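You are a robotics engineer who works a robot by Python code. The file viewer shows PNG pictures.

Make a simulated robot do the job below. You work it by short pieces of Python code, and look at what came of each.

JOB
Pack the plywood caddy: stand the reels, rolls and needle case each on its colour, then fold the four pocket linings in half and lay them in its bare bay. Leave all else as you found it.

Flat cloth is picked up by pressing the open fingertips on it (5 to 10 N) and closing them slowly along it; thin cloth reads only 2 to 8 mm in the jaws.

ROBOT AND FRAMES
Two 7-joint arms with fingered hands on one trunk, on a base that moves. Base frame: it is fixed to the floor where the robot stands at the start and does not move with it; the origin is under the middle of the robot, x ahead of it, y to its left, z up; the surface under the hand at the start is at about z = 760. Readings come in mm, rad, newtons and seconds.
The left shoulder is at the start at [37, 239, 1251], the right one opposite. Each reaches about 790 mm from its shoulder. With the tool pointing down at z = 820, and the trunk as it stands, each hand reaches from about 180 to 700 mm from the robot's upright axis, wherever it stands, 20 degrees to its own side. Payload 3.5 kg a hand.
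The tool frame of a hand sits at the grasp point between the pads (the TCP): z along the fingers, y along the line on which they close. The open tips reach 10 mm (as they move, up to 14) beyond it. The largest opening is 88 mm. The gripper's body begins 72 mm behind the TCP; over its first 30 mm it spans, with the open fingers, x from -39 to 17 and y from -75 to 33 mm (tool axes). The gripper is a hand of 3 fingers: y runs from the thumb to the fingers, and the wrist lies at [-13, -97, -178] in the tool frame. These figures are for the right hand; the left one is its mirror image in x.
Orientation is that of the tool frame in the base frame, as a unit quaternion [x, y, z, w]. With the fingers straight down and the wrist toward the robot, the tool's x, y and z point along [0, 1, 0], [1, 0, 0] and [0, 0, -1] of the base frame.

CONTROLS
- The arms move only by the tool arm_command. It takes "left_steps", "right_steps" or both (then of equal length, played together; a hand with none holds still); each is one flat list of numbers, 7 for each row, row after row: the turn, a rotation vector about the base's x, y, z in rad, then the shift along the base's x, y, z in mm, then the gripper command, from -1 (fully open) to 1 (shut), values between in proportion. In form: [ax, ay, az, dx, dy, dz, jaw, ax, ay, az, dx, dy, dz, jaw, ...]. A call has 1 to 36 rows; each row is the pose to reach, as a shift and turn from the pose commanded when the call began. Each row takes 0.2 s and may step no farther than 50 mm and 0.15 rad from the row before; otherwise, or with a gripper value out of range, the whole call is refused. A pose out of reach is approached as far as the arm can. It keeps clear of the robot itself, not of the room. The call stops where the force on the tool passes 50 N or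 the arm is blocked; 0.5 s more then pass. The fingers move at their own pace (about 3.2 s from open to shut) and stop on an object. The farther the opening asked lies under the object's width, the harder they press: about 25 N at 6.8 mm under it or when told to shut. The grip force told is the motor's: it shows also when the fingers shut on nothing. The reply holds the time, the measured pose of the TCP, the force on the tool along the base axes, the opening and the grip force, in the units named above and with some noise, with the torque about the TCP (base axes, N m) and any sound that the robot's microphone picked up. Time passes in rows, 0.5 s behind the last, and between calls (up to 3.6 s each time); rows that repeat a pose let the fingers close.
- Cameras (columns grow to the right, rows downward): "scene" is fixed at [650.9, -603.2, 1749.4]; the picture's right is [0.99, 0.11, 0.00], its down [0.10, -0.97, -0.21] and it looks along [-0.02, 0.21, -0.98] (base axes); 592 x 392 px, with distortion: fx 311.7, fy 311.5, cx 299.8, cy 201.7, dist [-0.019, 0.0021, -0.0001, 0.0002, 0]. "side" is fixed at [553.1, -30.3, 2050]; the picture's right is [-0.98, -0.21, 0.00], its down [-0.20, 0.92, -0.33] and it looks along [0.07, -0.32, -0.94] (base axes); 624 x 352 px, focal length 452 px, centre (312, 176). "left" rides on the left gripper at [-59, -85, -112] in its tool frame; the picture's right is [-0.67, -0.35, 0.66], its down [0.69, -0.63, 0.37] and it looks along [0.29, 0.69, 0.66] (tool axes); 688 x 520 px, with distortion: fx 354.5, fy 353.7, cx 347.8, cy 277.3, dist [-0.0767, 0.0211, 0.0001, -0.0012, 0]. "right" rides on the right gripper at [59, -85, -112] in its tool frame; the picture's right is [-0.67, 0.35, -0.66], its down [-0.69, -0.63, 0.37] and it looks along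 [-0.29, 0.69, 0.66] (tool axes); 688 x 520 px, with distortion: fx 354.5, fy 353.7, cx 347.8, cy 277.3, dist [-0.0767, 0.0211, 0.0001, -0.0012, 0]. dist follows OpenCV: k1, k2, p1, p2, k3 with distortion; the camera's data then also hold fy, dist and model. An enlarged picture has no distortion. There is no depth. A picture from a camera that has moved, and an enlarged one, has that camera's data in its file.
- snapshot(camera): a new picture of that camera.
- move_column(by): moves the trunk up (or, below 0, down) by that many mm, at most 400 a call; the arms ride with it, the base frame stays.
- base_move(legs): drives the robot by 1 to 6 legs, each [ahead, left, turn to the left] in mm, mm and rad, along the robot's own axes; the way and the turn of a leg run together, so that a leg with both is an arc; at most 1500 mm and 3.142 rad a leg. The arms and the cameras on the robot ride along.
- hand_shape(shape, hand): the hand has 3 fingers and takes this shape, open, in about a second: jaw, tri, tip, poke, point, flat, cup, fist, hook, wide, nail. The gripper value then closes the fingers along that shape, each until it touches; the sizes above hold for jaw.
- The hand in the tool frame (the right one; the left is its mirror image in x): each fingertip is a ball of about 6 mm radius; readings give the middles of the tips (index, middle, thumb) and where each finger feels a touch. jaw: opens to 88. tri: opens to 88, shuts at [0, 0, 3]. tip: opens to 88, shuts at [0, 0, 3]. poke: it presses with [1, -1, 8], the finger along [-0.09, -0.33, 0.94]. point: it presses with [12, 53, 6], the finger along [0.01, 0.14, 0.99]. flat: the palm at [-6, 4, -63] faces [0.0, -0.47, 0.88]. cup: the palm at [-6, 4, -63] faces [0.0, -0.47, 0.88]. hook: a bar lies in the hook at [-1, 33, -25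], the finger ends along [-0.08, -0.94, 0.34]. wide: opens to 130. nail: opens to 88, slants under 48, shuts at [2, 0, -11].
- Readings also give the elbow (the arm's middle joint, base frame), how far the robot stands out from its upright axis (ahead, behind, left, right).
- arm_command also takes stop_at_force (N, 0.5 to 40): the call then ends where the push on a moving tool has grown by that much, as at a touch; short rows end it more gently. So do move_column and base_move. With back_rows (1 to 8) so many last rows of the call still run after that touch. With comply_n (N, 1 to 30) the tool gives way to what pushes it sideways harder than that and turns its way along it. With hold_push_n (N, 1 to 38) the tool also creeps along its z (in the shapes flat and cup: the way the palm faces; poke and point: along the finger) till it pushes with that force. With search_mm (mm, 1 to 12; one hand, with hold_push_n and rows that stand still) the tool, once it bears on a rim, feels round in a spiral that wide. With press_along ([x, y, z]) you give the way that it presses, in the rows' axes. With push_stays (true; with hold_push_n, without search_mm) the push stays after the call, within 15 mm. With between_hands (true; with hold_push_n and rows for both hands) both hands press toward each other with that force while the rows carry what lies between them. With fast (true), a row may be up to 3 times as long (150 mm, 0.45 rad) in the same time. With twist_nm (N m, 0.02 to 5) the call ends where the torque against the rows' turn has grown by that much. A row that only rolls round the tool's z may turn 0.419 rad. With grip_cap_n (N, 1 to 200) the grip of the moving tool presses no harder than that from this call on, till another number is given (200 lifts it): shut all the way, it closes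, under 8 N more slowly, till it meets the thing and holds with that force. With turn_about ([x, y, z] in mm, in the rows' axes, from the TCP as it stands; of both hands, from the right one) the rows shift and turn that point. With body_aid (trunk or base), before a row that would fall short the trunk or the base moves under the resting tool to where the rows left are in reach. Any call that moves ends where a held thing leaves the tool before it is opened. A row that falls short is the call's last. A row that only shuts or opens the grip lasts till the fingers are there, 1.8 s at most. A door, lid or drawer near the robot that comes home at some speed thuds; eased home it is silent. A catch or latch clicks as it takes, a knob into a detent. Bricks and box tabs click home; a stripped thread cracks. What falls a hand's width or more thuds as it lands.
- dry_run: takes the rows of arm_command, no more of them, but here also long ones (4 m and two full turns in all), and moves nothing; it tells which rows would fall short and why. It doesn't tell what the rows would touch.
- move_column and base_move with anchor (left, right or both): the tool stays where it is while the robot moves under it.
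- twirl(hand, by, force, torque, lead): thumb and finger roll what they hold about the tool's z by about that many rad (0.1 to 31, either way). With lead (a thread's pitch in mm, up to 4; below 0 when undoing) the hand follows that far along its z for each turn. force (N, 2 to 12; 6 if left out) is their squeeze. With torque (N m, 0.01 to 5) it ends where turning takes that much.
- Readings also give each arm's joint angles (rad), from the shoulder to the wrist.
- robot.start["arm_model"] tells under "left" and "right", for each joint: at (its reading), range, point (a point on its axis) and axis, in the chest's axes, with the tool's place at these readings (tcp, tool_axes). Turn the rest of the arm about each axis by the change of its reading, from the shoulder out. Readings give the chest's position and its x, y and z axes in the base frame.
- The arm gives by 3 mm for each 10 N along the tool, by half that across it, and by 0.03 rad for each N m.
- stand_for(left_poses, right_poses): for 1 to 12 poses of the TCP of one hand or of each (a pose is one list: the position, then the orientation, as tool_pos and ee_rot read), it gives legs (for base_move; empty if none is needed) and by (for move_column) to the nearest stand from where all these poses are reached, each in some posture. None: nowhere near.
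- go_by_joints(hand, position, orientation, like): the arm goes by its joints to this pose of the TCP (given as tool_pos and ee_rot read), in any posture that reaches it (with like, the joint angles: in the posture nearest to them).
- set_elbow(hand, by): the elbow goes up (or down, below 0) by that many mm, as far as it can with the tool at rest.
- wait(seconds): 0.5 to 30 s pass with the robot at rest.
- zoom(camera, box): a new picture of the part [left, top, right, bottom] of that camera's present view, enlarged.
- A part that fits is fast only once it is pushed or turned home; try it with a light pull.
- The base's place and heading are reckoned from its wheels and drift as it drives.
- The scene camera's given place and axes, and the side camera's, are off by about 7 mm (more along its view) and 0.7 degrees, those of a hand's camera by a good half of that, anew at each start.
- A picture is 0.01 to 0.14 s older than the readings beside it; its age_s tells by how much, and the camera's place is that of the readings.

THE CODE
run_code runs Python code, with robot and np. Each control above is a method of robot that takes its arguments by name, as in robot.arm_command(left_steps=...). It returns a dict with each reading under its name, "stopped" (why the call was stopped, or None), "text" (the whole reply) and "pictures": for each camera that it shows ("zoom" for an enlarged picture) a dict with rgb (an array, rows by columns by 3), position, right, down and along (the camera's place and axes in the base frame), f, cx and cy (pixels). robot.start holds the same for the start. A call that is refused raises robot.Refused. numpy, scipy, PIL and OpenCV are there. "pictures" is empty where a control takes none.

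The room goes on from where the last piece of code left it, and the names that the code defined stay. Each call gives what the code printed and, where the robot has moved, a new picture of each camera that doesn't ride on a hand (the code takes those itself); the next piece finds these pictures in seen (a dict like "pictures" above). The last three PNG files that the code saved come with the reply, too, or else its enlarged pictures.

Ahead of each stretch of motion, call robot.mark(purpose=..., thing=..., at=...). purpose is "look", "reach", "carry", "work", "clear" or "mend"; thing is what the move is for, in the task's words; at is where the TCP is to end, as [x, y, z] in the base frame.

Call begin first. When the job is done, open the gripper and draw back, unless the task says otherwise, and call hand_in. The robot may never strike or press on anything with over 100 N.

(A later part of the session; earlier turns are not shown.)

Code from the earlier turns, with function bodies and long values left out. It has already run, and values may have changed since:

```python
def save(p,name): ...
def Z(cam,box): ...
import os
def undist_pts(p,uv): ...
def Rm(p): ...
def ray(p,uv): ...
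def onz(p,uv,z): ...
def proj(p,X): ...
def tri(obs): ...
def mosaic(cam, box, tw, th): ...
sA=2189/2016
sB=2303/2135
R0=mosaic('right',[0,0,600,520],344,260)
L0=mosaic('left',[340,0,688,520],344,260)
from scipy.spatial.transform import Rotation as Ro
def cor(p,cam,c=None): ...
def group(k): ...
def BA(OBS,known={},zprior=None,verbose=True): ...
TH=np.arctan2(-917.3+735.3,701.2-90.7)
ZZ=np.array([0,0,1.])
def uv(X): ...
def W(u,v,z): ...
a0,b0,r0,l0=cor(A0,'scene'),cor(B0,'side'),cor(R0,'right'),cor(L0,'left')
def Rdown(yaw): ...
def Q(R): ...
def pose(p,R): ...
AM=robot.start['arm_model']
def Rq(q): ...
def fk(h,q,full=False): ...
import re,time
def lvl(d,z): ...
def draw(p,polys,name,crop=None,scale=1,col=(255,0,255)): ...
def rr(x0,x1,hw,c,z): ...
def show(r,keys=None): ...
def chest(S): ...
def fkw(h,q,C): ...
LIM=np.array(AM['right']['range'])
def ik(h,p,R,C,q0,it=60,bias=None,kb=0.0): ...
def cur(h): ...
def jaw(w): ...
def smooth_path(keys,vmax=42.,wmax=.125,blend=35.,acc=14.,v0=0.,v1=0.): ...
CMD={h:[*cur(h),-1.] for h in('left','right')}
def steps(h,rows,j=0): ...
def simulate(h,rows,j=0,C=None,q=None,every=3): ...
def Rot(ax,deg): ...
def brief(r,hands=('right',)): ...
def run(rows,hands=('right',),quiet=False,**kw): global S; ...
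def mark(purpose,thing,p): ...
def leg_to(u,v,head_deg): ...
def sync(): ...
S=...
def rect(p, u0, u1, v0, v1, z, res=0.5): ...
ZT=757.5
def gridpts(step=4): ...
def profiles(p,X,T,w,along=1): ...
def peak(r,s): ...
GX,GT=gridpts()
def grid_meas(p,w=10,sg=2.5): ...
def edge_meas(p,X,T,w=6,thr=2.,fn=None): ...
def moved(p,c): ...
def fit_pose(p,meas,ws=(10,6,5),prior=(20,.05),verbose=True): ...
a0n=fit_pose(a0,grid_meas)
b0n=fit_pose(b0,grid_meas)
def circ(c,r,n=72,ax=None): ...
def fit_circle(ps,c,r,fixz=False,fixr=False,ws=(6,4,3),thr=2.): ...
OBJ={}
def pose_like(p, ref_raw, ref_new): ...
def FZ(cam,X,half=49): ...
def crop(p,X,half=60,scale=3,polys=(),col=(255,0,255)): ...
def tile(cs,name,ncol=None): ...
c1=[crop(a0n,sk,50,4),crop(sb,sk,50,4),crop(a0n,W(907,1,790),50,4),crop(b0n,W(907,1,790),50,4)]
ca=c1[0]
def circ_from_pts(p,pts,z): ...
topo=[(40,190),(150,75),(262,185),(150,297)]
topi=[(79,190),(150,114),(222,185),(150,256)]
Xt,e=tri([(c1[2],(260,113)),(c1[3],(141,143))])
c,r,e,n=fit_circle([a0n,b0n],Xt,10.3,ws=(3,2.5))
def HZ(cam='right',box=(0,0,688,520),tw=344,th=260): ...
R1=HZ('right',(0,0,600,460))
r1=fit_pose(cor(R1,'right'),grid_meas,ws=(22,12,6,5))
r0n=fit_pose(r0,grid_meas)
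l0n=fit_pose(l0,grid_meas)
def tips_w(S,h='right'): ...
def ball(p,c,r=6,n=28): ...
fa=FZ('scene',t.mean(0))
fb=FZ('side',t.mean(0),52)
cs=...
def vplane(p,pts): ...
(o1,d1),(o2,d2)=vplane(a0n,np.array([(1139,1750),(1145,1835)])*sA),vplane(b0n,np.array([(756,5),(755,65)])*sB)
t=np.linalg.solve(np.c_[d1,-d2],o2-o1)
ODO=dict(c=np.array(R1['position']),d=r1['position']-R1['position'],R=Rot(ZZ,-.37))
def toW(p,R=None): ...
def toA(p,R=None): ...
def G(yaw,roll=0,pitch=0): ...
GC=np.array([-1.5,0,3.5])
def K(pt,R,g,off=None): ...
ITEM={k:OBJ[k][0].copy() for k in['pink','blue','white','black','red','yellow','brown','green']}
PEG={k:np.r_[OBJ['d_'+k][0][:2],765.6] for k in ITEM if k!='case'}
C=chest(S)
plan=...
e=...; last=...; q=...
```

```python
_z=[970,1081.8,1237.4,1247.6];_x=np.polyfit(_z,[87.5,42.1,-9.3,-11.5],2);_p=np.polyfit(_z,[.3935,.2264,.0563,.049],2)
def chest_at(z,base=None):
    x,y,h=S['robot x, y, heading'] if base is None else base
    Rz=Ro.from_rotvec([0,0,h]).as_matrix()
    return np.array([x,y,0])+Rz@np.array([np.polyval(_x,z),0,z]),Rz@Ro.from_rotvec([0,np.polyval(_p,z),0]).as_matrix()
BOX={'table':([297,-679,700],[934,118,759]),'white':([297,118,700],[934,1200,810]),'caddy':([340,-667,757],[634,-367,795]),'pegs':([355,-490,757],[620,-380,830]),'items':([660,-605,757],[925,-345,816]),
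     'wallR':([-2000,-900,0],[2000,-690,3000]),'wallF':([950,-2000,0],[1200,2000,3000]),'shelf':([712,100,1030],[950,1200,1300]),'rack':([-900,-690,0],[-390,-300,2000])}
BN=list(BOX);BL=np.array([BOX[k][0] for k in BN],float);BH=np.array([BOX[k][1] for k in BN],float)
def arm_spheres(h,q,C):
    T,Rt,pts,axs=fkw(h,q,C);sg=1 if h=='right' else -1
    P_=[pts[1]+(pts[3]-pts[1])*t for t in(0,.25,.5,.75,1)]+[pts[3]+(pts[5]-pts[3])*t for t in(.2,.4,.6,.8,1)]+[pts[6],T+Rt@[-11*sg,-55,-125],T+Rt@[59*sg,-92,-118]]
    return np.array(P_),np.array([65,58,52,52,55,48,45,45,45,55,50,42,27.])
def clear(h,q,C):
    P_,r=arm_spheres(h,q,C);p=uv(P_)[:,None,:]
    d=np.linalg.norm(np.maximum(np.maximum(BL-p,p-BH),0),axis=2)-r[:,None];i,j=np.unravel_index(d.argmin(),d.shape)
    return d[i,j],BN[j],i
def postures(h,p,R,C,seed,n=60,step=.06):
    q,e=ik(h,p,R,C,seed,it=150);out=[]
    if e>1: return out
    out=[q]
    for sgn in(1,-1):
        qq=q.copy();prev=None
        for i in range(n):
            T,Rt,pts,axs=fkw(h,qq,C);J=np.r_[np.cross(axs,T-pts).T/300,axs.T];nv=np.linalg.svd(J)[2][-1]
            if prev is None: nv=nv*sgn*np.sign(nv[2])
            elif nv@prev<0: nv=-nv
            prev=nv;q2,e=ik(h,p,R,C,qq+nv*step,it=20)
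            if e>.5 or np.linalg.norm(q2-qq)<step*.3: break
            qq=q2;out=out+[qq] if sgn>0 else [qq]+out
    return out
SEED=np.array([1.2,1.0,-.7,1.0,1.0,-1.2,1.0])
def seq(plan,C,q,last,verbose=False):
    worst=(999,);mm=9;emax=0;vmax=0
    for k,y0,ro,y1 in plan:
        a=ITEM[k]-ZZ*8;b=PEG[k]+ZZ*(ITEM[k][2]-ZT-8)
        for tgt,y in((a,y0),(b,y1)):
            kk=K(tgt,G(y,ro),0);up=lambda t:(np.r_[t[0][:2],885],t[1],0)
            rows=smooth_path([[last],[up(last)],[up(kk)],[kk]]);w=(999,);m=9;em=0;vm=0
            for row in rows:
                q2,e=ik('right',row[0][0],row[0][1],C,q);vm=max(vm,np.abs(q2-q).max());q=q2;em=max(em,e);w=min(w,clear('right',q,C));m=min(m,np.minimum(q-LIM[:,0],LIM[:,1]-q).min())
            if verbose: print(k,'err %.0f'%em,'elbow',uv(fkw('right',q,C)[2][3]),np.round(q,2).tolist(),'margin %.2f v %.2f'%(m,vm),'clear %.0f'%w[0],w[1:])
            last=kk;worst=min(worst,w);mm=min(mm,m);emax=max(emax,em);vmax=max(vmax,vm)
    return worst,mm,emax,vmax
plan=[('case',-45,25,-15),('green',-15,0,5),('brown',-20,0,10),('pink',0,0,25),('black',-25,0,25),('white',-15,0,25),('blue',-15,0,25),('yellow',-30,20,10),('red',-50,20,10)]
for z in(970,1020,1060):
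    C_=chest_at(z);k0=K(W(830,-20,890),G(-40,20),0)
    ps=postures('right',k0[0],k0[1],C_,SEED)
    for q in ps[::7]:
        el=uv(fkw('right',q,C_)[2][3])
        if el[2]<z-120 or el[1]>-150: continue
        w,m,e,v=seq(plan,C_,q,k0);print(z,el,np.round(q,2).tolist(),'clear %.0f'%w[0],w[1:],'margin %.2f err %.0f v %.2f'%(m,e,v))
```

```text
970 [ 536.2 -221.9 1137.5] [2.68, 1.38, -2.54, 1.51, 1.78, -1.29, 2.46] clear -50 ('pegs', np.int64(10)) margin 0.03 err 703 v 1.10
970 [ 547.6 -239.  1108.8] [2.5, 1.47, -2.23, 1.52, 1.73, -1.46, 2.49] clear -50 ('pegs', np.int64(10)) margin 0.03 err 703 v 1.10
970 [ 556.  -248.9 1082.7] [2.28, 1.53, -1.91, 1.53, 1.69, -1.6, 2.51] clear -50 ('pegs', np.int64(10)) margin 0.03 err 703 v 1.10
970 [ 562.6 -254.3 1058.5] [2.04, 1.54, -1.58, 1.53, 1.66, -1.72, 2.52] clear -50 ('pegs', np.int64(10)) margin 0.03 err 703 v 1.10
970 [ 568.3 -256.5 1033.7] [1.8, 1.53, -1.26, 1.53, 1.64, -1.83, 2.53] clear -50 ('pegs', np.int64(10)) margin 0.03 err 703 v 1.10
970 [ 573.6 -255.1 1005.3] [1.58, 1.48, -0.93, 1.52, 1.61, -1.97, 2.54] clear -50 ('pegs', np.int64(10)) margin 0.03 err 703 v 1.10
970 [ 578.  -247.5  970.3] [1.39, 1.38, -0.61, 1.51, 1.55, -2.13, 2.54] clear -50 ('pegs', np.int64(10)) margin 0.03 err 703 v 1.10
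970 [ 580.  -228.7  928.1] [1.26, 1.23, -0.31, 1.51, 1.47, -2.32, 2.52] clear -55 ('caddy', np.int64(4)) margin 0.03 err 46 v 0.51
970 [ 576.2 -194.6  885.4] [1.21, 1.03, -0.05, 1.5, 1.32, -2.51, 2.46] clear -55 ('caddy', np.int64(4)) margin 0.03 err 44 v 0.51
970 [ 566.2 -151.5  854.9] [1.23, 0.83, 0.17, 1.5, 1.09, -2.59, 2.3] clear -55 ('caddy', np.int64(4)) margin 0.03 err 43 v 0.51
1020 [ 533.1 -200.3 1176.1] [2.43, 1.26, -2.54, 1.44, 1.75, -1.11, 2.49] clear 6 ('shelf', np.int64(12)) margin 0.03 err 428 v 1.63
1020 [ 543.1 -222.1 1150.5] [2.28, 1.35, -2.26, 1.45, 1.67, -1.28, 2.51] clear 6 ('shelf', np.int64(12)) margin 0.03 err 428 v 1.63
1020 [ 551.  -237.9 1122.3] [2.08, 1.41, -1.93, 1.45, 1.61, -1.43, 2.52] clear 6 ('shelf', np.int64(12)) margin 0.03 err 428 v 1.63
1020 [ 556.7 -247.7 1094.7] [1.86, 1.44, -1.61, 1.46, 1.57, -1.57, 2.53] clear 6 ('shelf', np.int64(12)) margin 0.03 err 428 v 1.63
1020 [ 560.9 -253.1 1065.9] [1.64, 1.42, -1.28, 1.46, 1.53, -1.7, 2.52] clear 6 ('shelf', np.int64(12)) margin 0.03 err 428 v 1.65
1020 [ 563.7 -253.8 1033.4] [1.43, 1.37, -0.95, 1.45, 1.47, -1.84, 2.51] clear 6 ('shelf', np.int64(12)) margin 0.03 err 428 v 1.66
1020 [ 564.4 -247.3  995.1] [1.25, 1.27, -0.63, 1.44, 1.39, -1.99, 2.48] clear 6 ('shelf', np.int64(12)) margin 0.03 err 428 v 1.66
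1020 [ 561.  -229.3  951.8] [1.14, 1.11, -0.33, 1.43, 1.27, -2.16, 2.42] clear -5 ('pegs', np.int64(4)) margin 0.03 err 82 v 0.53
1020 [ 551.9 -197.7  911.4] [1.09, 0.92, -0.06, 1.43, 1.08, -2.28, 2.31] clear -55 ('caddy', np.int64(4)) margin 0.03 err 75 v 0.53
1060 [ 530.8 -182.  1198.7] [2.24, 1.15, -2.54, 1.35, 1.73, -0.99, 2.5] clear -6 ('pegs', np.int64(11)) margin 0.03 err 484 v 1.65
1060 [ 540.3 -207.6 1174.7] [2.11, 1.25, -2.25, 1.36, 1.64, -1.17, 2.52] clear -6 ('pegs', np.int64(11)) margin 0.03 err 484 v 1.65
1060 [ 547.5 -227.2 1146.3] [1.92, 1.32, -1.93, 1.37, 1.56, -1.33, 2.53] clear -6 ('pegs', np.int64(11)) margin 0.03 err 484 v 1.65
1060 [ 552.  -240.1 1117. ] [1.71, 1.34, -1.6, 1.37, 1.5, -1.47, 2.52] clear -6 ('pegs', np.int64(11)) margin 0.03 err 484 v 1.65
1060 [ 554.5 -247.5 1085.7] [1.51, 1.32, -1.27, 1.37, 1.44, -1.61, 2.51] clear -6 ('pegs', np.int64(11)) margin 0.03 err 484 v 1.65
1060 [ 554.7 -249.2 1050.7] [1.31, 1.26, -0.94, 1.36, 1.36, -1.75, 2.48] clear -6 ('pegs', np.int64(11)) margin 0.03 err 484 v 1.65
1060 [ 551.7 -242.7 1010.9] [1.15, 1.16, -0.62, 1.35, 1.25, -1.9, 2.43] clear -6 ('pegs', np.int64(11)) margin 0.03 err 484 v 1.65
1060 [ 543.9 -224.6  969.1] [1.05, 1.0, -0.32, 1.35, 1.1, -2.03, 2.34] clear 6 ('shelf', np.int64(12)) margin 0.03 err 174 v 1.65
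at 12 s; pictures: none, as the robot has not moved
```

```python
import shutil,subprocess
print(shutil.which('gcc'),shutil.which('cc'),os.cpu_count())
try:
    import numba;print(numba.__version__)
except Exception as e: print(e)
# batched kinematics
_AX={h:np.array(AM[h]['axis'])/np.linalg.norm(AM[h]['axis'],axis=1)[:,None] for h in AM};_PT={h:np.array(AM[h]['point']) for h in AM};_AT={h:np.array(AM[h]['at']) for h in AM}
def skew(a): return np.array([[0,-a[2],a[1]],[a[2],0,-a[0]],[-a[1],a[0],0]])
_K={h:[skew(a) for a in _AX[h]] for h in AM};_K2={h:[k@k for k in _K[h]] for h in AM}
_TA={h:Ro.from_matrix(np.array(AM[h]['tool_axes']).T).as_matrix() for h in AM}
def bfk(h,q,c,Rc):
    n=len(q);R=np.broadcast_to(Rc,(n,3,3)).copy();t=np.broadcast_to(c,(n,3)).copy();pts=np.empty((n,7,3));axs=np.empty((n,7,3));d=q-_AT[h]
    for i in range(7):
        pts[:,i]=R@_PT[h][i]+t;axs[:,i]=R@_AX[h][i]
        R=R@(np.eye(3)+np.sin(d[:,i])[:,None,None]*_K[h][i]+(1-np.cos(d[:,i]))[:,None,None]*_K2[h][i]);t=pts[:,i]-R@_PT[h][i]
    return R@np.array(AM[h]['tcp'])+t,R@_TA[h],pts,axs
def rerr(R,Rt):
    E=R@Rt.transpose(0,2,1);v=.5*np.stack([E[:,2,1]-E[:,1,2],E[:,0,2]-E[:,2,0],E[:,1,0]-E[:,0,1]],1)
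    s=np.linalg.norm(v,axis=1);a=np.arctan2(s,.5*(np.trace(E,axis1=1,axis2=2)-1));return v*(a/np.maximum(s,1e-9))[:,None]
def bik(h,p,R,c,Rc,q,it=3,mx=.3):
    for i in range(it):
        T,Rt,pts,axs=bfk(h,q,c,Rc);e=np.c_[(p-T)/300,rerr(R,Rt)]
        J=np.concatenate([np.cross(axs,T[:,None]-pts)/300,axs],2).transpose(0,2,1)
        dq=(J.transpose(0,2,1)@np.linalg.solve(J@J.transpose(0,2,1)+1e-4*np.eye(6),e[...,None]))[...,0]
        dq*=np.minimum(1,mx/np.abs(dq).max(1).clip(1e-9))[:,None];q=np.clip(q+dq,LIM[:,0]+.02,LIM[:,1]-.02)
    T,Rt,pts,axs=bfk(h,q,c,Rc)
    return q,np.linalg.norm(p-T,axis=1)+300*np.linalg.norm(rerr(R,Rt),axis=1),(T,Rt,pts)
RAD=np.array([65,58,52,52,55,48,45,45,45,55,50,42,27.])
def bspheres(h,T,Rt,pts):
    sg=1 if h=='right' else -1
    return np.stack([pts[:,1]+(pts[:,3]-pts[:,1])*t for t in(0,.25,.5,.75,1)]+[pts[:,3]+(pts[:,5]-pts[:,3])*t for t in(.2,.4,.6,.8,1)]+[pts[:,6],T+Rt@np.array([-11*sg,-55,-125]),T+Rt@np.array([59*sg,-92,-118])],1)
def bclear(h,st,c,Rc):
    Pw=bspheres(h,*st);p=uv(Pw)[:,:,None,:]
    d=np.linalg.norm(np.maximum(np.maximum(BL-p,p-BH),0),axis=3)-RAD[None,:,None]
    Rc=np.broadcast_to(Rc,(len(Pw),3,3));pc=(Pw[:,3:]-np.broadcast_to(c,(len(Pw),3))[:,None])@Rc
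    db=np.linalg.norm(np.maximum(np.maximum(np.array([-90,-125,-260])-pc,pc-np.array([125,125,350])),0),axis=2)-RAD[None,3:]
    return np.minimum(d.min((1,2)),db.min(1)+15)
def bG(yaw,roll,sg=1):
    return Ro.from_rotvec(np.outer(TH+np.radians(yaw),ZZ)).as_matrix()@Rdown(0)@Ro.from_rotvec(np.outer(np.radians(roll)*sg,[0,1,0])).as_matrix()
def bmove(h,c,Rc,q,a,ya,ra,b,yb,rb,zup=885):
    sg=1 if h=='right' else -1;n=len(q);cl=np.full(n,999.);mg=np.full(n,9.);er=np.zeros(n);vm=np.zeros(n);sing=np.full(n,9.)
    au=np.r_[a[:2],zup];bu=np.r_[b[:2],zup];N=int(np.linalg.norm(au-bu)/35)+2
    path=[(a+(au-a)*t,0) for t in(.5,1)]+[(au+(bu-au)*t,t) for t in np.linspace(0,1,N)[1:]]+[(bu+(b-bu)*t,1) for t in(.5,1)]
    for p,t in path:
        q2,e,st=bik(h,p,bG(ya+(yb-ya)*t,ra+(rb-ra)*t,sg),c,Rc,q)
        vm=np.maximum(vm,np.abs(q2-q).max(1));q=q2;er=np.maximum(er,e);cl=np.minimum(cl,bclear(h,st,c,Rc))
        mg=np.minimum(mg,np.minimum(np.minimum(q-LIM[:,0],LIM[:,1]-q).min(1),q[:,3]-.35));sing=np.minimum(sing,np.abs(q[:,1]-1.87))
    return q,cl,mg,er,vm,sing
def score(cl,mg,er,vm,sing): return np.minimum.reduce([cl/30,mg/.15,(3-er)/2,(.5-vm)/.2,sing/.3,np.ones_like(cl)*1.4])
rng=np.random.default_rng(0)
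def beam(h,C_,order,opts,nb=60,nc=40,start=None):
    c,Rc=C_;sg=1 if h=='right' else -1
    k=order[0];a=ITEM[k]+ZZ*60
    if start is None:
        n=600;y=rng.uniform(*opts[k][0],n);ro=rng.uniform(*opts[k][1],n)
        q0=np.array([.8,.9,-.3,1.2,1.,-1.5,1.2])+rng.normal(0,.45,(n,7))
        q,e,st=bik(h,a,bG(y,ro,sg),c,Rc,q0,it=30);ok=(e<1)&(q[:,1]<1.6)&(q[:,5]<0)
        if ok.sum()==0: return -9,None
        q,y,ro=q[ok],y[ok],ro[ok];hist=[[np.round(x,2).tolist()] for x in q];sc=np.full(len(q),9.);tot=np.zeros(len(q))
    else:
        q,a,y,ro=start;q=q[None];y=np.array([y]);ro=np.array([ro]);hist=[[]];sc=np.array([9.]);tot=np.zeros(1)
    for k in order:
        idx=rng.integers(0,len(q),nb*nc);n=len(idx);y0=rng.uniform(*opts[k][0],n);r0_=rng.uniform(*opts[k][1],n);y1=rng.uniform(*opts[k][2],n)
        A_=ITEM[k]-ZZ*8;B_=PEG[k]+ZZ*(ITEM[k][2]-ZT-8)
        qa,*m1=bmove(h,c,Rc,q[idx],a,y[idx],ro[idx],A_,y0,r0_);qb,*m2=bmove(h,c,Rc,qa,A_,y0,r0_,B_,y1,r0_)
        s=np.minimum(score(*m1),score(*m2));s2=np.minimum(sc[idx],s);t2=tot[idx]+s-np.abs(r0_)*.01
        best=np.argsort(-(s2+.1*t2))[:nb]
        hist=[hist[idx[i]]+[(k,round(y0[i]),round(r0_[i]),round(y1[i]),round(float(s[i]),2),int(min(m1[1-1][i],m2[0][i])))] for i in best]
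        q,y,ro,sc,tot,a=qb[best],y1[best],r0_[best],s2[best],t2[best],B_
        if sc.max()<-3: break
    return sc[0],hist[0]
order=['case','green','brown','pink','black','white','blue','yellow','red']
optsR={k:[(-60,30),(0,0),(15,50)] for k in order}
optsR.update(case=[(-70,-40),(20,35),(-50,40)],green=[(-60,30),(0,0),(-15,25)],brown=[(-60,-25),(0,0),(-15,25)],yellow=[(-60,0),(0,25),(-10,50)],red=[(-70,-20),(0,25),(-10,50)])
t0=time.time()
for z in(970,1030,1080):
    print(z,beam('right',chest_at(z),order,optsR,nb=30,nc=20),time.time()-t0)
```

```text
None None 2
No module named 'numba'
970 (np.float64(-4.989432775788188), [[1.48, 1.06, -0.47, 1.06, 1.09, -2.08, 2.56], ('case', -41, 26, -6, -4.99, -42)]) 0.6280529499053955
1030 (np.float64(0.2022651491622411), [[1.29, 1.02, -0.5, 1.02, 0.97, -1.68, 2.26], ('case', -49, 30, 11, 0.28, 8), ('green', -7, 0, 22, 1.28, 44), ('brown', -38, 0, 25, 0.73, 48), ('pink', 11, 0, 19, 0.73, 60), ('black', -2, 0, 37, 1.4, 61), ('white', 5, 0, 44, 1.4, 70), ('blue', 8, 0, 40, 0.82, 68), ('yellow', -33, 20, 26, 0.2, 59), ('red', -55, 24, 35, 1.4, 53)]) 4.979980945587158
1080 (np.float64(-0.7652517305815798), [[1.13, 0.77, -0.21, 0.89, 0.52, -1.53, 2.25], ('case', -45, 32, 16, 0.46, 13), ('green', 30, 0, 24, 0.77, 48), ('brown', -38, 0, 23, 0.56, 48), ('pink', 17, 0, 25, 0.56, 61), ('black', -5, 0, 38, 1.26, 68), ('white', 6, 0, 49, 1.4, 71), ('blue', 28, 0, 48, 0.48, 68), ('yellow', -6, 24, 19, -0.67, 58), ('red', -35, 9, 39, -0.77, 56)]) 9.414010763168335
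at 12 s; pictures: none, as the robot has not moved
```

```python
_bmove=bmove
def bmove(h,c,Rc,q,a,ya,ra,b,yb,rb,zup=875):
    sg=1 if h=='right' else -1;n=len(q);cl=np.full(n,999.);mg=np.full(n,9.);er=np.zeros(n);vm=np.zeros(n);sing=np.full(n,9.)
    zu=lambda p: 850 if uv(p)[1]>-100 else zup
    au=np.r_[a[:2],zu(a)];bu=np.r_[b[:2],zu(b)];N=int(np.linalg.norm(au-bu)/30)+2
    path=[(a+(au-a)*t,0) for t in(.5,1)]+[(au+(bu-au)*t,t) for t in np.linspace(0,1,N)[1:]]+[(bu+(b-bu)*t,1) for t in(.5,1)]
    for p,t in path:
        q2,e,st=bik(h,p,bG(ya+(yb-ya)*t,ra+(rb-ra)*t,sg),c,Rc,q)
        vm=np.maximum(vm,np.abs(q2-q).max(1));q=q2;er=np.maximum(er,e);cl=np.minimum(cl,bclear(h,st,c,Rc))
        mg=np.minimum(mg,np.minimum(np.minimum(q-LIM[:,0],LIM[:,1]-q).min(1),q[:,3]-.35));sing=np.minimum(sing,np.abs(q[:,1]-1.87))
    return q,cl,mg,er,vm,sing
optsR['yellow']=[(-75,0),(0,30),(-10,50)];optsR['red']=[(-75,-20),(0,30),(-10,50)]
for z in(1015,1030,1045):
    C_=chest_at(z);k0=ITEM['case']+ZZ*28
    ps=postures('right',k0,G(-52,30),C_,SEED)
    for q in ps:
        pass
    cand=[q for q in ps if q[5]<0 and q[1]<1.6]
    for tz in(z-70,z-35):
        q=min(cand,key=lambda q:abs(fkw('right',q,C_)[2][3][2]-tz)+1e3*(uv(fkw('right',q,C_)[2][3])[1]>-80))
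        print(z,np.round(q,2).tolist(),uv(fkw('right',q,C_)[2][3]),beam('right',C_,order,optsR,nb=30,nc=25,start=(q,k0,-52,30)))
```

```text
1015 [1.27, 0.98, -0.47, 1.03, 0.91, -1.76, 2.44] [ 564.9 -178.5  944.2] (np.float64(0.3412761545498322), [('case', -41, 25, 22, 0.72, 29), ('green', -10, 0, 14, 0.78, 44), ('brown', -35, 0, 25, 0.77, 48), ('pink', 28, 0, 25, 0.77, 39), ('black', 5, 0, 39, 1.4, 46), ('white', 23, 0, 50, 1.4, 65), ('blue', 13, 0, 40, 0.96, 68), ('yellow', -7, 13, 25, 0.34, 51), ('red', -64, 23, 39, 1.4, 47)])
1015 [1.39, 1.11, -0.84, 1.04, 1.12, -1.66, 2.54] [ 571.3 -191.1  981. ] (np.float64(-106.93207626441396), [('case', -42, 32, 40, -106.93, 25)])
1030 [1.26, 0.97, -0.53, 0.98, 0.89, -1.69, 2.44] [ 560.  -177.   960.2] (np.float64(0.29061565926709426), [('case', -47, 21, 31, 0.73, 25), ('green', 18, 0, 25, 0.92, 32), ('brown', -35, 0, 25, 0.73, 48), ('pink', 11, 0, 34, 0.73, 60), ('black', -3, 0, 44, 1.4, 66), ('white', 3, 0, 44, 1.4, 70), ('blue', 21, 0, 45, 0.94, 68), ('yellow', -24, 25, -6, 0.29, 57), ('red', -47, 23, 22, 1.4, 54)])
1030 [1.39, 1.08, -0.9, 0.99, 1.11, -1.59, 2.53] [ 566.5 -187.1  995.3] (np.float64(-96.29703723793149), [('case', -41, 28, 40, -96.3, 29)])
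1045 [1.26, 0.95, -0.6, 0.92, 0.88, -1.62, 2.43] [ 555.1 -174.   976.2] (np.float64(0.2887867504513301), [('case', -54, 22, 22, 0.33, 12), ('green', 27, 0, 21, 0.33, 48), ('brown', -37, 0, 21, 0.43, 48), ('pink', 26, 0, 34, 0.43, 61), ('black', 9, 0, 41, 1.2, 46), ('white', 2, 0, 42, 1.16, 70), ('blue', -20, 0, 29, 0.29, 68), ('yellow', -1, 24, 12, 0.29, 63), ('red', -43, 26, 40, 1.29, 44)])
1045 [1.38, 1.05, -0.97, 0.92, 1.1, -1.52, 2.53] [ 561.4 -181.7 1009.3] (np.float64(-92.30264731743111), [('case', -41, 29, 39, -92.3, 29)])
at 12 s; pictures: none, as the robot has not moved
```

```python
mark('reach','needle case',cur('right')[0]+ZZ*52)
S=robot.move_column(by=52);sync();brief(S,('right','left'));print(S['chest position'],S['chest axes'],S['robot x, y, heading'])
C=chest(S)
def jl(h,q1,n=12):
    q0=np.array(S[h+'_joint angles']);qs=q0+np.linspace(0,1,n)[:,None]*(q1-q0);T,Rt,pts,_=bfk(h,qs,*chest(S))
    cl=bclear(h,(T,Rt,pts),*chest(S))
    for i in range(n): print(uv(T[i]),'z-axis',np.round(uv(Rt[i][:,2]),2).tolist(),'elbow',uv(pts[i,3]),'clear %.0f'%cl[i])
Rc_=G(-45,24);kpre=K(W(850,-10,868),Rc_,jaw(70))
q1,e=ik('right',kpre[0],kpre[1],C,[1.26,0.97,-0.53,0.98,0.89,-1.69,2.44]);print(np.round(q1,2).tolist(),e)
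jl('right',q1)
```

```text
t=13.2 stopped=None
 right tcp(uvz) [657.9 -65.1 898.1] cmd [657.9 -65.1 898.1] F(uvz) [-0.1 -1.   1. ] gap 70.7 grip 0.0 elbow [ 445.4 -349.3 1205. ] q [0.283, 2.265, -0.218, 2.114, 1.628, -0.695, 1.227] tips [[5.2, 38.7, 5.2], [-9.0, 38.6, 3.7], [-0.1, -40.8, 2.2]]
 left tcp(uvz) [173.  481.1 986.6] cmd [173.  481.1 986.6] F(uvz) [-1.2 -0.2  0. ] gap 87.5 grip 0.2 elbow [-238.   402.8 1035. ] q [0.047, 1.587, 0.616, 2.409, 1.361, -1.328, 1.372] tips [[-4.9, 49.4, 1.2], [9.0, 49.8, 2.7], [0.5, -50.2, 0.6]]
[47.8, -66.7, 1032.3] [[0.8715, 0.3928, -0.2935], [-0.4109, 0.9117, -0.0001], [0.2676, 0.1207, 0.9559]] [-6.5, -95.3, 0.422]
[1.14, 1.07, -0.43, 1.31, 1.11, -1.96, 2.45] 0.0006090114478079335
[655.6 -64.1 901.1] z-axis [0.01, -0.0, -1.0] elbow [ 445.3 -344.9 1206.1] clear 182
[689.1 -70.6 914.1] z-axis [0.04, 0.06, -1.0] elbow [ 454.7 -361.7 1180.8] clear 181
[720.2 -77.9 922.9] z-axis [0.08, 0.12, -0.99] elbow [ 465.3 -372.7 1153.5] clear 165
[748.7 -84.7 927.2] z-axis [0.11, 0.18, -0.98] elbow [ 476.8 -377.8 1125. ] clear 151
[774.4 -89.7 927.1] z-axis [0.14, 0.23, -0.96] elbow [ 489.  -376.7 1096.4] clear 138
[796.9 -91.6 922.8] z-axis [0.16, 0.27, -0.95] elbow [ 501.5 -369.5 1068.5] clear 128
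[816.  -89.4 915.3] z-axis [0.19, 0.3, -0.94] elbow [ 514.  -356.2 1042.2] clear 119
[831.4 -82.3 905.6] z-axis [0.21, 0.32, -0.93] elbow [ 525.7 -337.3 1018.3] clear 107
[842.8 -69.9 895.1] z-axis [0.23, 0.33, -0.92] elbow [ 536.3 -313.2  997.5] clear 90
[850.1 -52.5 885.3] z-axis [0.24, 0.32, -0.91] elbow [ 545.  -284.6  980.4] clear 68
[853.1 -30.3 877.4] z-axis [0.26, 0.31, -0.91] elbow [ 551.4 -252.2  967.3] clear 43
[851.7  -4.  872.9] z-axis [0.29, 0.29, -0.91] elbow [ 555.  -216.9  958.5] clear 16
at 13 s; pictures: scene, side
```

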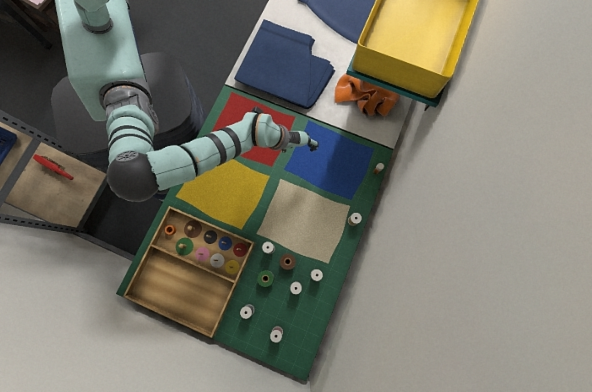

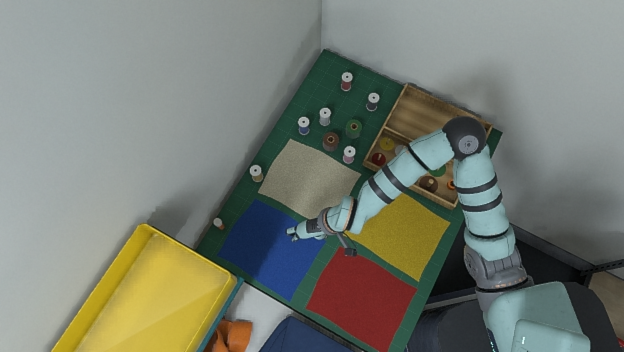

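```python
def gj(h,k,like):
    global S
    S=robot.go_by_joints(hand=h,position=[float(a) for a in k[0]],orientation=[float(a) for a in Q(k[1])],like=[float(a) for a in like])
    CMD[h]=[k[0].copy(),k[1].copy(),CMD[h][2]] if not S['stopped'] else [*cur(h),CMD[h][2]];brief(S,(h,))
def check(h,rows,j=0,verbose=True,q=None,C=None):
    q=np.array(S[h+'_joint angles'])[None] if q is None else np.array(q)[None];c,Rc=C or chest(S);cl=999;mg=9;er=0;vm=0;sg=9
    for row in rows:
        q2,e,st=bik(h,row[j][0],row[j][1][None],c,Rc,q,it=5);vm=max(vm,np.abs(q2-q).max());q=q2;er=max(er,e[0]);cl=min(cl,bclear(h,st,c,Rc)[0]);mg=min(mg,np.minimum(q-LIM[:,0],LIM[:,1]-q).min());sg=min(sg,abs(q[0,1]-1.87))
    if verbose: print(h,'rows',len(rows),'clear %.0f margin %.2f err %.1f v %.2f sing %.2f'%(cl,mg,er,vm,sg),'end',np.round(q[0],2).tolist(),'elbow',uv(st[2][0,3]))
    return dict(q=q[0],cl=cl,mg=mg,er=er,vm=vm,sg=sg)
def setg(rows,g,i0=0,j=0):
    for i in range(i0,len(rows)): rows[i][j]=(rows[i][j][0],rows[i][j][1],g)
    return rows
def path(keys,g,h='right',**kw):
    return setg(smooth_path([[tuple(CMD[h])]]+[[k] for k in keys],**kw),g)
Rc_=G(-46,24)
kab=K(ITEM['case']+ZZ*18,Rc_,0)
qab,e=ik('right',kab[0],kab[1],C,[1.26,0.97,-0.53,0.98,0.89,-1.69,2.44])
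kpre=K(W(855,-35,860),G(-42,22),0);q1,e=ik('right',kpre[0],kpre[1],C,qab);print(np.round(q1,2).tolist(),e)
mark('reach','needle case',kab[0])
gj('right',kpre,q1)
if not S['stopped']:
    rows=path([K(W(893,-8,853),Rc_,0),kab],jaw(42),blend=15);ck=check('right',rows)
    if ck['cl']>10 and ck['er']<1: run(rows)
```

```text
[1.09, 1.13, -0.43, 1.32, 1.14, -1.87, 2.35] 0.03156941401190487
t=15.3 stopped=None
 right tcp(uvz) [856.7 -28.6 864.6] cmd [856.9 -28.9 864.9] F(uvz) [ 0.5 -0.6 -0.2] gap 70.7 grip 0.1 elbow [ 552.3 -239.2  959. ] q [1.086, 1.115, -0.401, 1.325, 1.133, -1.908, 2.346] tips [[5.2, 38.7, 5.2], [-9.0, 38.6, 3.7], [-0.1, -40.8, 2.2]]
right rows 4 clear 27 margin 0.68 err 0.0 v 0.17 sing 0.78 end [1.31, 0.93, -0.53, 0.85, 0.9, -1.62, 2.2] elbow [ 557.1 -158.3  969.7]
t=16.6 stopped=None
 right tcp(uvz) [908.7   9.  844.7] cmd [908.5   8.7 844.9] F(uvz) [-0.2 -0.8 -0.1] gap 37.4 grip 0.0 elbow [ 556.7 -162.7  969. ] q [1.312, 0.932, -0.511, 0.862, 0.904, -1.644, 2.203] tips [[4.8, 25.9, 2.4], [-8.8, 25.5, 2.8], [1.6, -21.9, 2.5]]
  >> right joints allow a turn about the tool's z of: [0.349, -1.222]
at 17 s; pictures: scene, side
```

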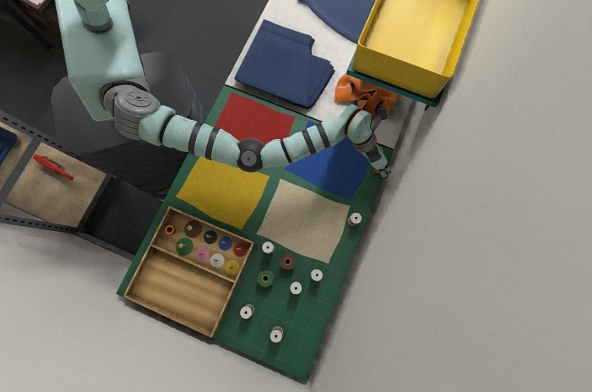

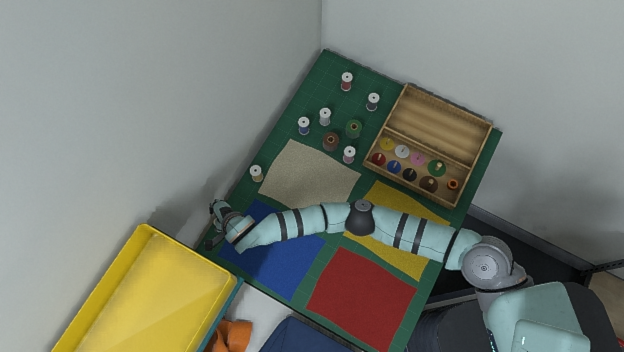

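```python
def predcam(raw):
    q=dict(raw);p,R=toW(np.array(raw['position']),Rm(raw));q['position']=p;q['right'],q['down'],q['along']=R.T;return q
def look(box=(0,0,600,520),meas=None,ws=(14,8,5),update=True,cam='right'):
    raw=HZ(cam,box);p0=predcam(raw);p=fit_pose(p0,meas or grid_meas,ws=ws,prior=(3,.006))
    print(' cam err vs map',uv(p['position']-p0['position']),np.round(np.degrees(uv(Ro.from_matrix(Rm(p)@Rm(p0).T).as_rotvec())),2).tolist())
    dR=Rm(p)@Rm(raw).T;tcp=cur(cam)[0];tw=p['position']+dR@(tcp-raw['position'])
    print(' tcp world',uv(tw),'offset',uv(tw-tcp),'map said',uv(toW(tcp)))
    p['dR']=dR;p['tcp']=tw;p['Rt']=dR@cur(cam)[1]
    if update: ODO.update(c=tcp,d=tw-tcp)
    return p
p=look()
t=np.array(S['right_fingertips'])@p['Rt'].T+p['tcp']
c=ITEM['case']
cr=crop(p,p['tcp']-ZZ*25,220,2,[ball(p,x) for x in t]+[circ(c,10.7,30)[0],circ(c-ZZ*14,10.7,30)[0],circ(c-ZZ*64.5,8.5,30)[0]])
tile([cr],'t1.png');print(uv(t))
fa=FZ('scene',c);fb=FZ('side',c,52);tile([crop(fa,c+ZZ*10,110,2.5,[ball(fa,x) for x in t]),crop(fb,c+ZZ*10,110,2.5,[ball(fb,x) for x in t])],'t2.png')
```

```text
n 54 med 0.08 sd [0.85, 0.93, 0.67]
 cam err vs map [-2.   3.4 -1.4] [-0.51, -0.1, -0.03]
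 tcp world [905.2   4.8 842.8] offset [-3.5 -4.2 -1.9] map said [907.1   2.6 843.6]
[[927.1 -10.  842.6]
 [918.  -18.3 836.8]
 [891.8  22.2 841.1]]
at 17 s; pictures: t1.png, t2.png
```

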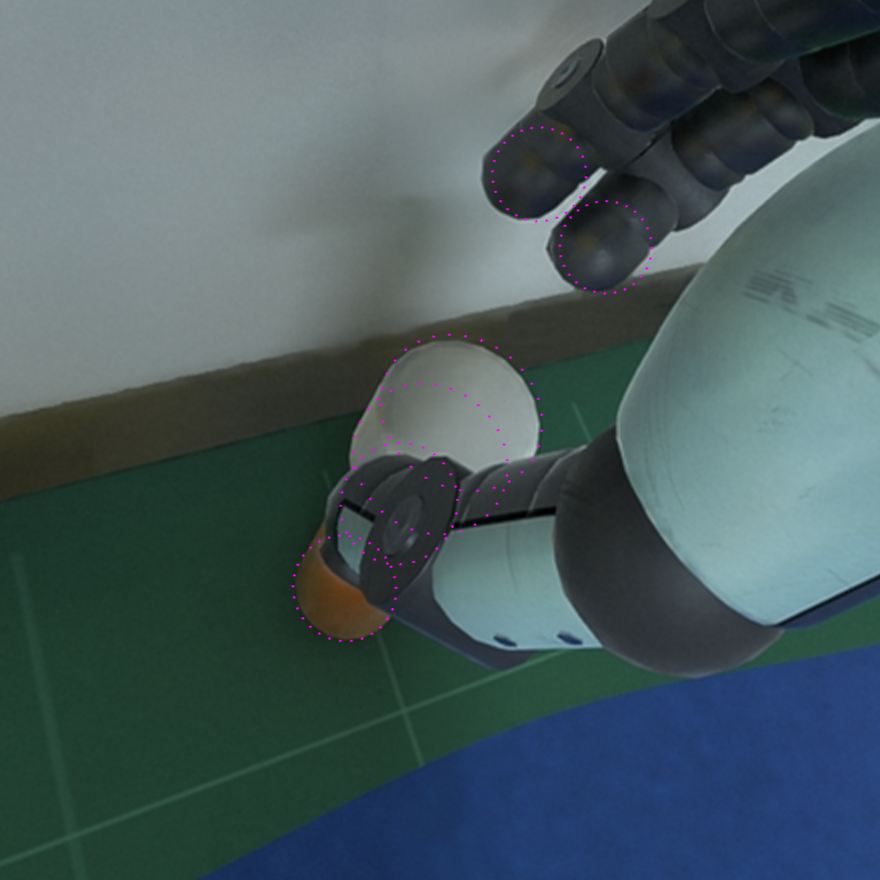

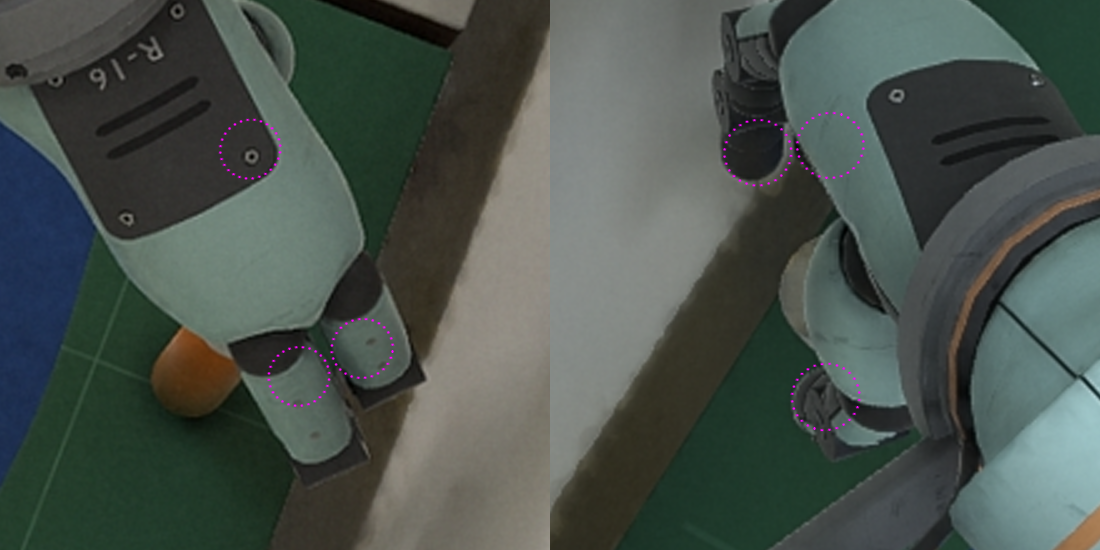

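```python
kg=K(ITEM['case']-ZZ*7,Rc_,0,off=np.array([-1.2,.5,3.]))
mark('reach','needle case',kg[0])
rows=path([kg],jaw(42),acc=10);rows+=[[(kg[0],kg[1],1.)]]
r=run(rows,grip_cap_n=10);print(r['text'])
p=look(update=False);t=np.array(S['right_fingertips'])@p['Rt'].T+p['tcp']
cr=crop(p,p['tcp']-ZZ*15,180,2.5,[ball(p,x) for x in t]+[circ(c,10.7,30)[0],circ(c-ZZ*14,10.7,30)[0],circ(c-ZZ*64.5,8.5,30)[0]])
tile([cr],'t1.png');print(uv(t))
```

```text
t=19.6 stopped=None
 right tcp(uvz) [910.1   7.1 820. ] cmd [909.9   6.8 820.1] F(uvz) [ 0.7 -0.4  1.2] gap 14.3 grip 7.0 elbow [ 554.5 -162.4  960. ] q [1.283, 0.915, -0.524, 0.836, 0.871, -1.576, 2.197] tips [[6.2, 11.3, 2.3], [-8.5, 13.9, 2.4], [1.4, -15.1, 2.5]]
  >> right_touch: [[4.1, 8.4, 3.0], [-8.3, 8.2, 3.2], [0.8, -10.4, 2.6]]
  >> right joints allow a turn about the tool's z of: [0.349, -1.222]
clock: 19.6
left_tool_pos: [302.4, 411.2, 987.7]
left_ee_rot: [0.528, 0.821, 0.182, 0.118]
left_wrist_force: [-1.1, -1.3, -0.1]
left_wrist_torque: [0.12, -0.25, 0.09]
left_finger_gap: 87.5
left_grasp_force: 0.1
left_shape: jaw
left_fingertips: [[-4.9, 49.4, 1.2], [9.0, 49.8, 2.7], [0.5, -50.2, 0.6]]
left_joint angles: [0.044, 1.581, 0.621, 2.414, 1.361, -1.332, 1.372]
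left_elbow: [-114.0, 454.0, 1034.9]
right_tool_pos: [874.2, -253.2, 820.0]
right_ee_rot: [0.95, 0.236, 0.2, -0.052]
right_wrist_force: [0.6, -0.6, 1.2]
right_wrist_torque: [0.29, 0.11, 0.03]
right_finger_gap: 14.3
right_grasp_force: 7.0
right_shape: jaw
right_fingertips: [[6.2, 11.3, 2.3], [-8.5, 13.9, 2.4], [1.4, -15.1, 2.5]]
right_touch: [[4.1, 8.4, 3.0], [-8.3, 8.2, 3.2], [0.8, -10.4, 2.6]]
right_joint angles: [1.283, 0.915, -0.524, 0.836, 0.871, -1.576, 2.197]
right_elbow: [485.0, -314.0, 960.0]
right joints allow a turn about the tool's z of: [0.349, -1.222]
trunk travel left (down, up): [-120.0, 334.0]
robot x, y, heading: [-6.5, -95.3, 0.422]
stands out: [750.0, 260.0, 610.0, 560.0]
chest position: [47.8, -66.6, 1033.2]
chest axes: [[0.8718, 0.3929, -0.2927], [-0.4109, 0.9117, -0.0002], [0.2667, 0.1204, 0.9562]]
 n 59 med 0.06 sd [0.74, 0.73, 0.56]
 cam err vs map [-0.3  0.7 -0.6] [-0.46, -0.18, -0.04]
 tcp world [906.7   2.6 818.2] offset [-3.4 -4.5 -1.8] map said [906.6   2.9 818.1]
[[919.3  -0.9 818.6]
 [911.5 -12.1 812.7]
 [897.8  15.1 816.4]]
at 20 s; pictures: scene, side, t1.png
```

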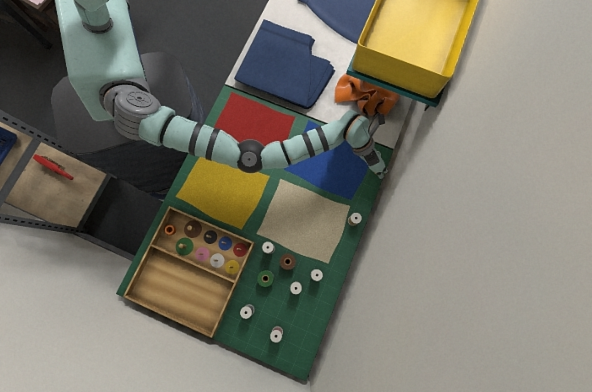

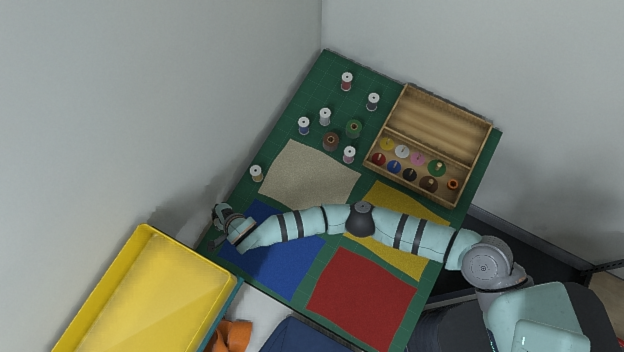

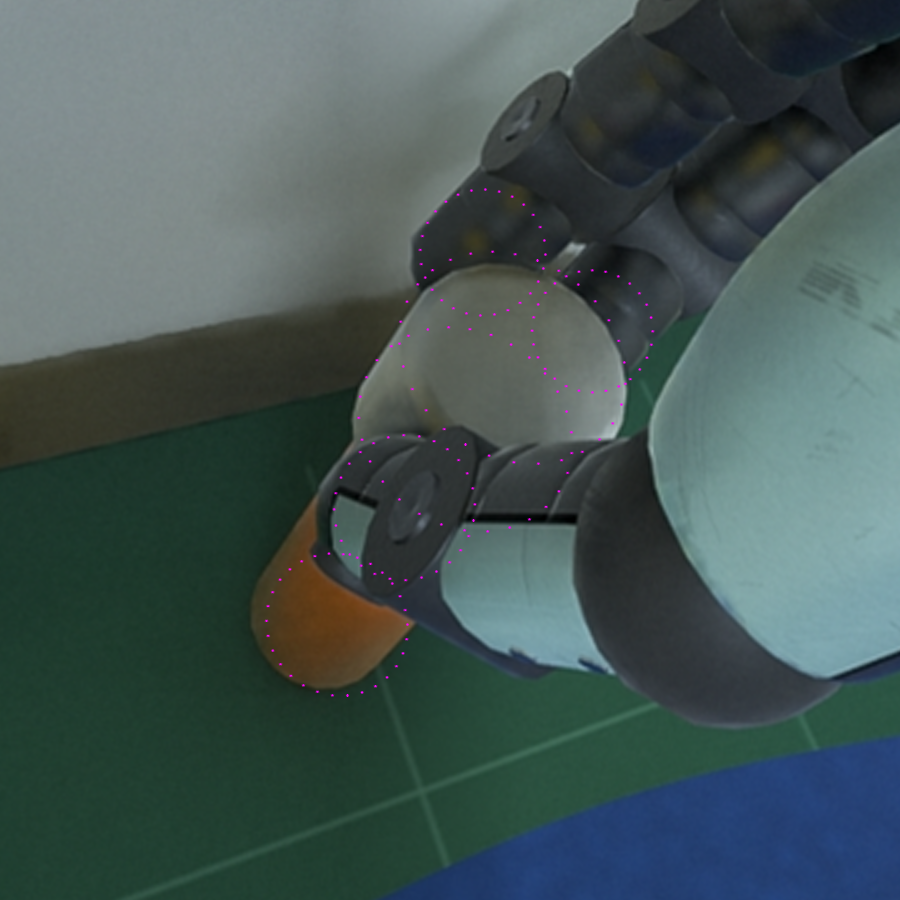

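```python
off=np.array([-1.2,.5,3.])
Rp=G(26,24);tgt=PEG['case']+ZZ*(57.5+30)
keys=[K(W(905,1,848),Rc_,1,off),K(W(780,-102,876),G(-30,24),1,off),K(W(371,-436,878),Rp,1,off),K(tgt,Rp,1,off)]
rows=path(keys,1.,blend=25);ck=check('right',rows)
d=robot.dry_run(right_steps=steps('right',rows));print(d['text'])
if ck['cl']>15 and ck['er']<1 and 'every row' in d['text']:
    mark('carry','needle case',keys[-1][0]);run(rows)
    Hh=HZ('right',(0,0,600,520));save(Hh,'t1.png')
```

```text
right rows 21 clear 28 margin 0.14 err 0.0 v 0.36 sing 0.31 end [-0.88, 0.25, 1.48, 2.06, 2.67, -1.98, 0.17] elbow [  76.2 -444.8  926.7]
every row is in reach
right fingertips at the last pose, as now bent (base frame): [[246.0, -517.0, 857.0], [250.0, -529.0, 852.0], [221.0, -525.0, 856.0]]
t=24.3 stopped=None
 right tcp(uvz) [ 376.1 -434.9  858.6] cmd [ 376.6 -435.2  858.1] F(uvz) [0.9 0.6 0.4] gap 13.3 grip 7.2 elbow [  79.7 -445.8  914. ] q [-0.836, 0.241, 1.518, 2.07, 2.684, -2.044, 0.236] tips [[6.2, 11.3, 2.3], [-8.8, 12.0, 2.8], [0.0, -16.2, 3.2]]
  >> right_touch: [[2.8, 7.2, 3.8], [-7.9, 8.6, 3.9], [-1.0, -11.5, 2.6]]
  >> right joints allow a turn about the tool's z of: [2.094, -0.175]
at 24 s; pictures: scene, side, t1.png
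```

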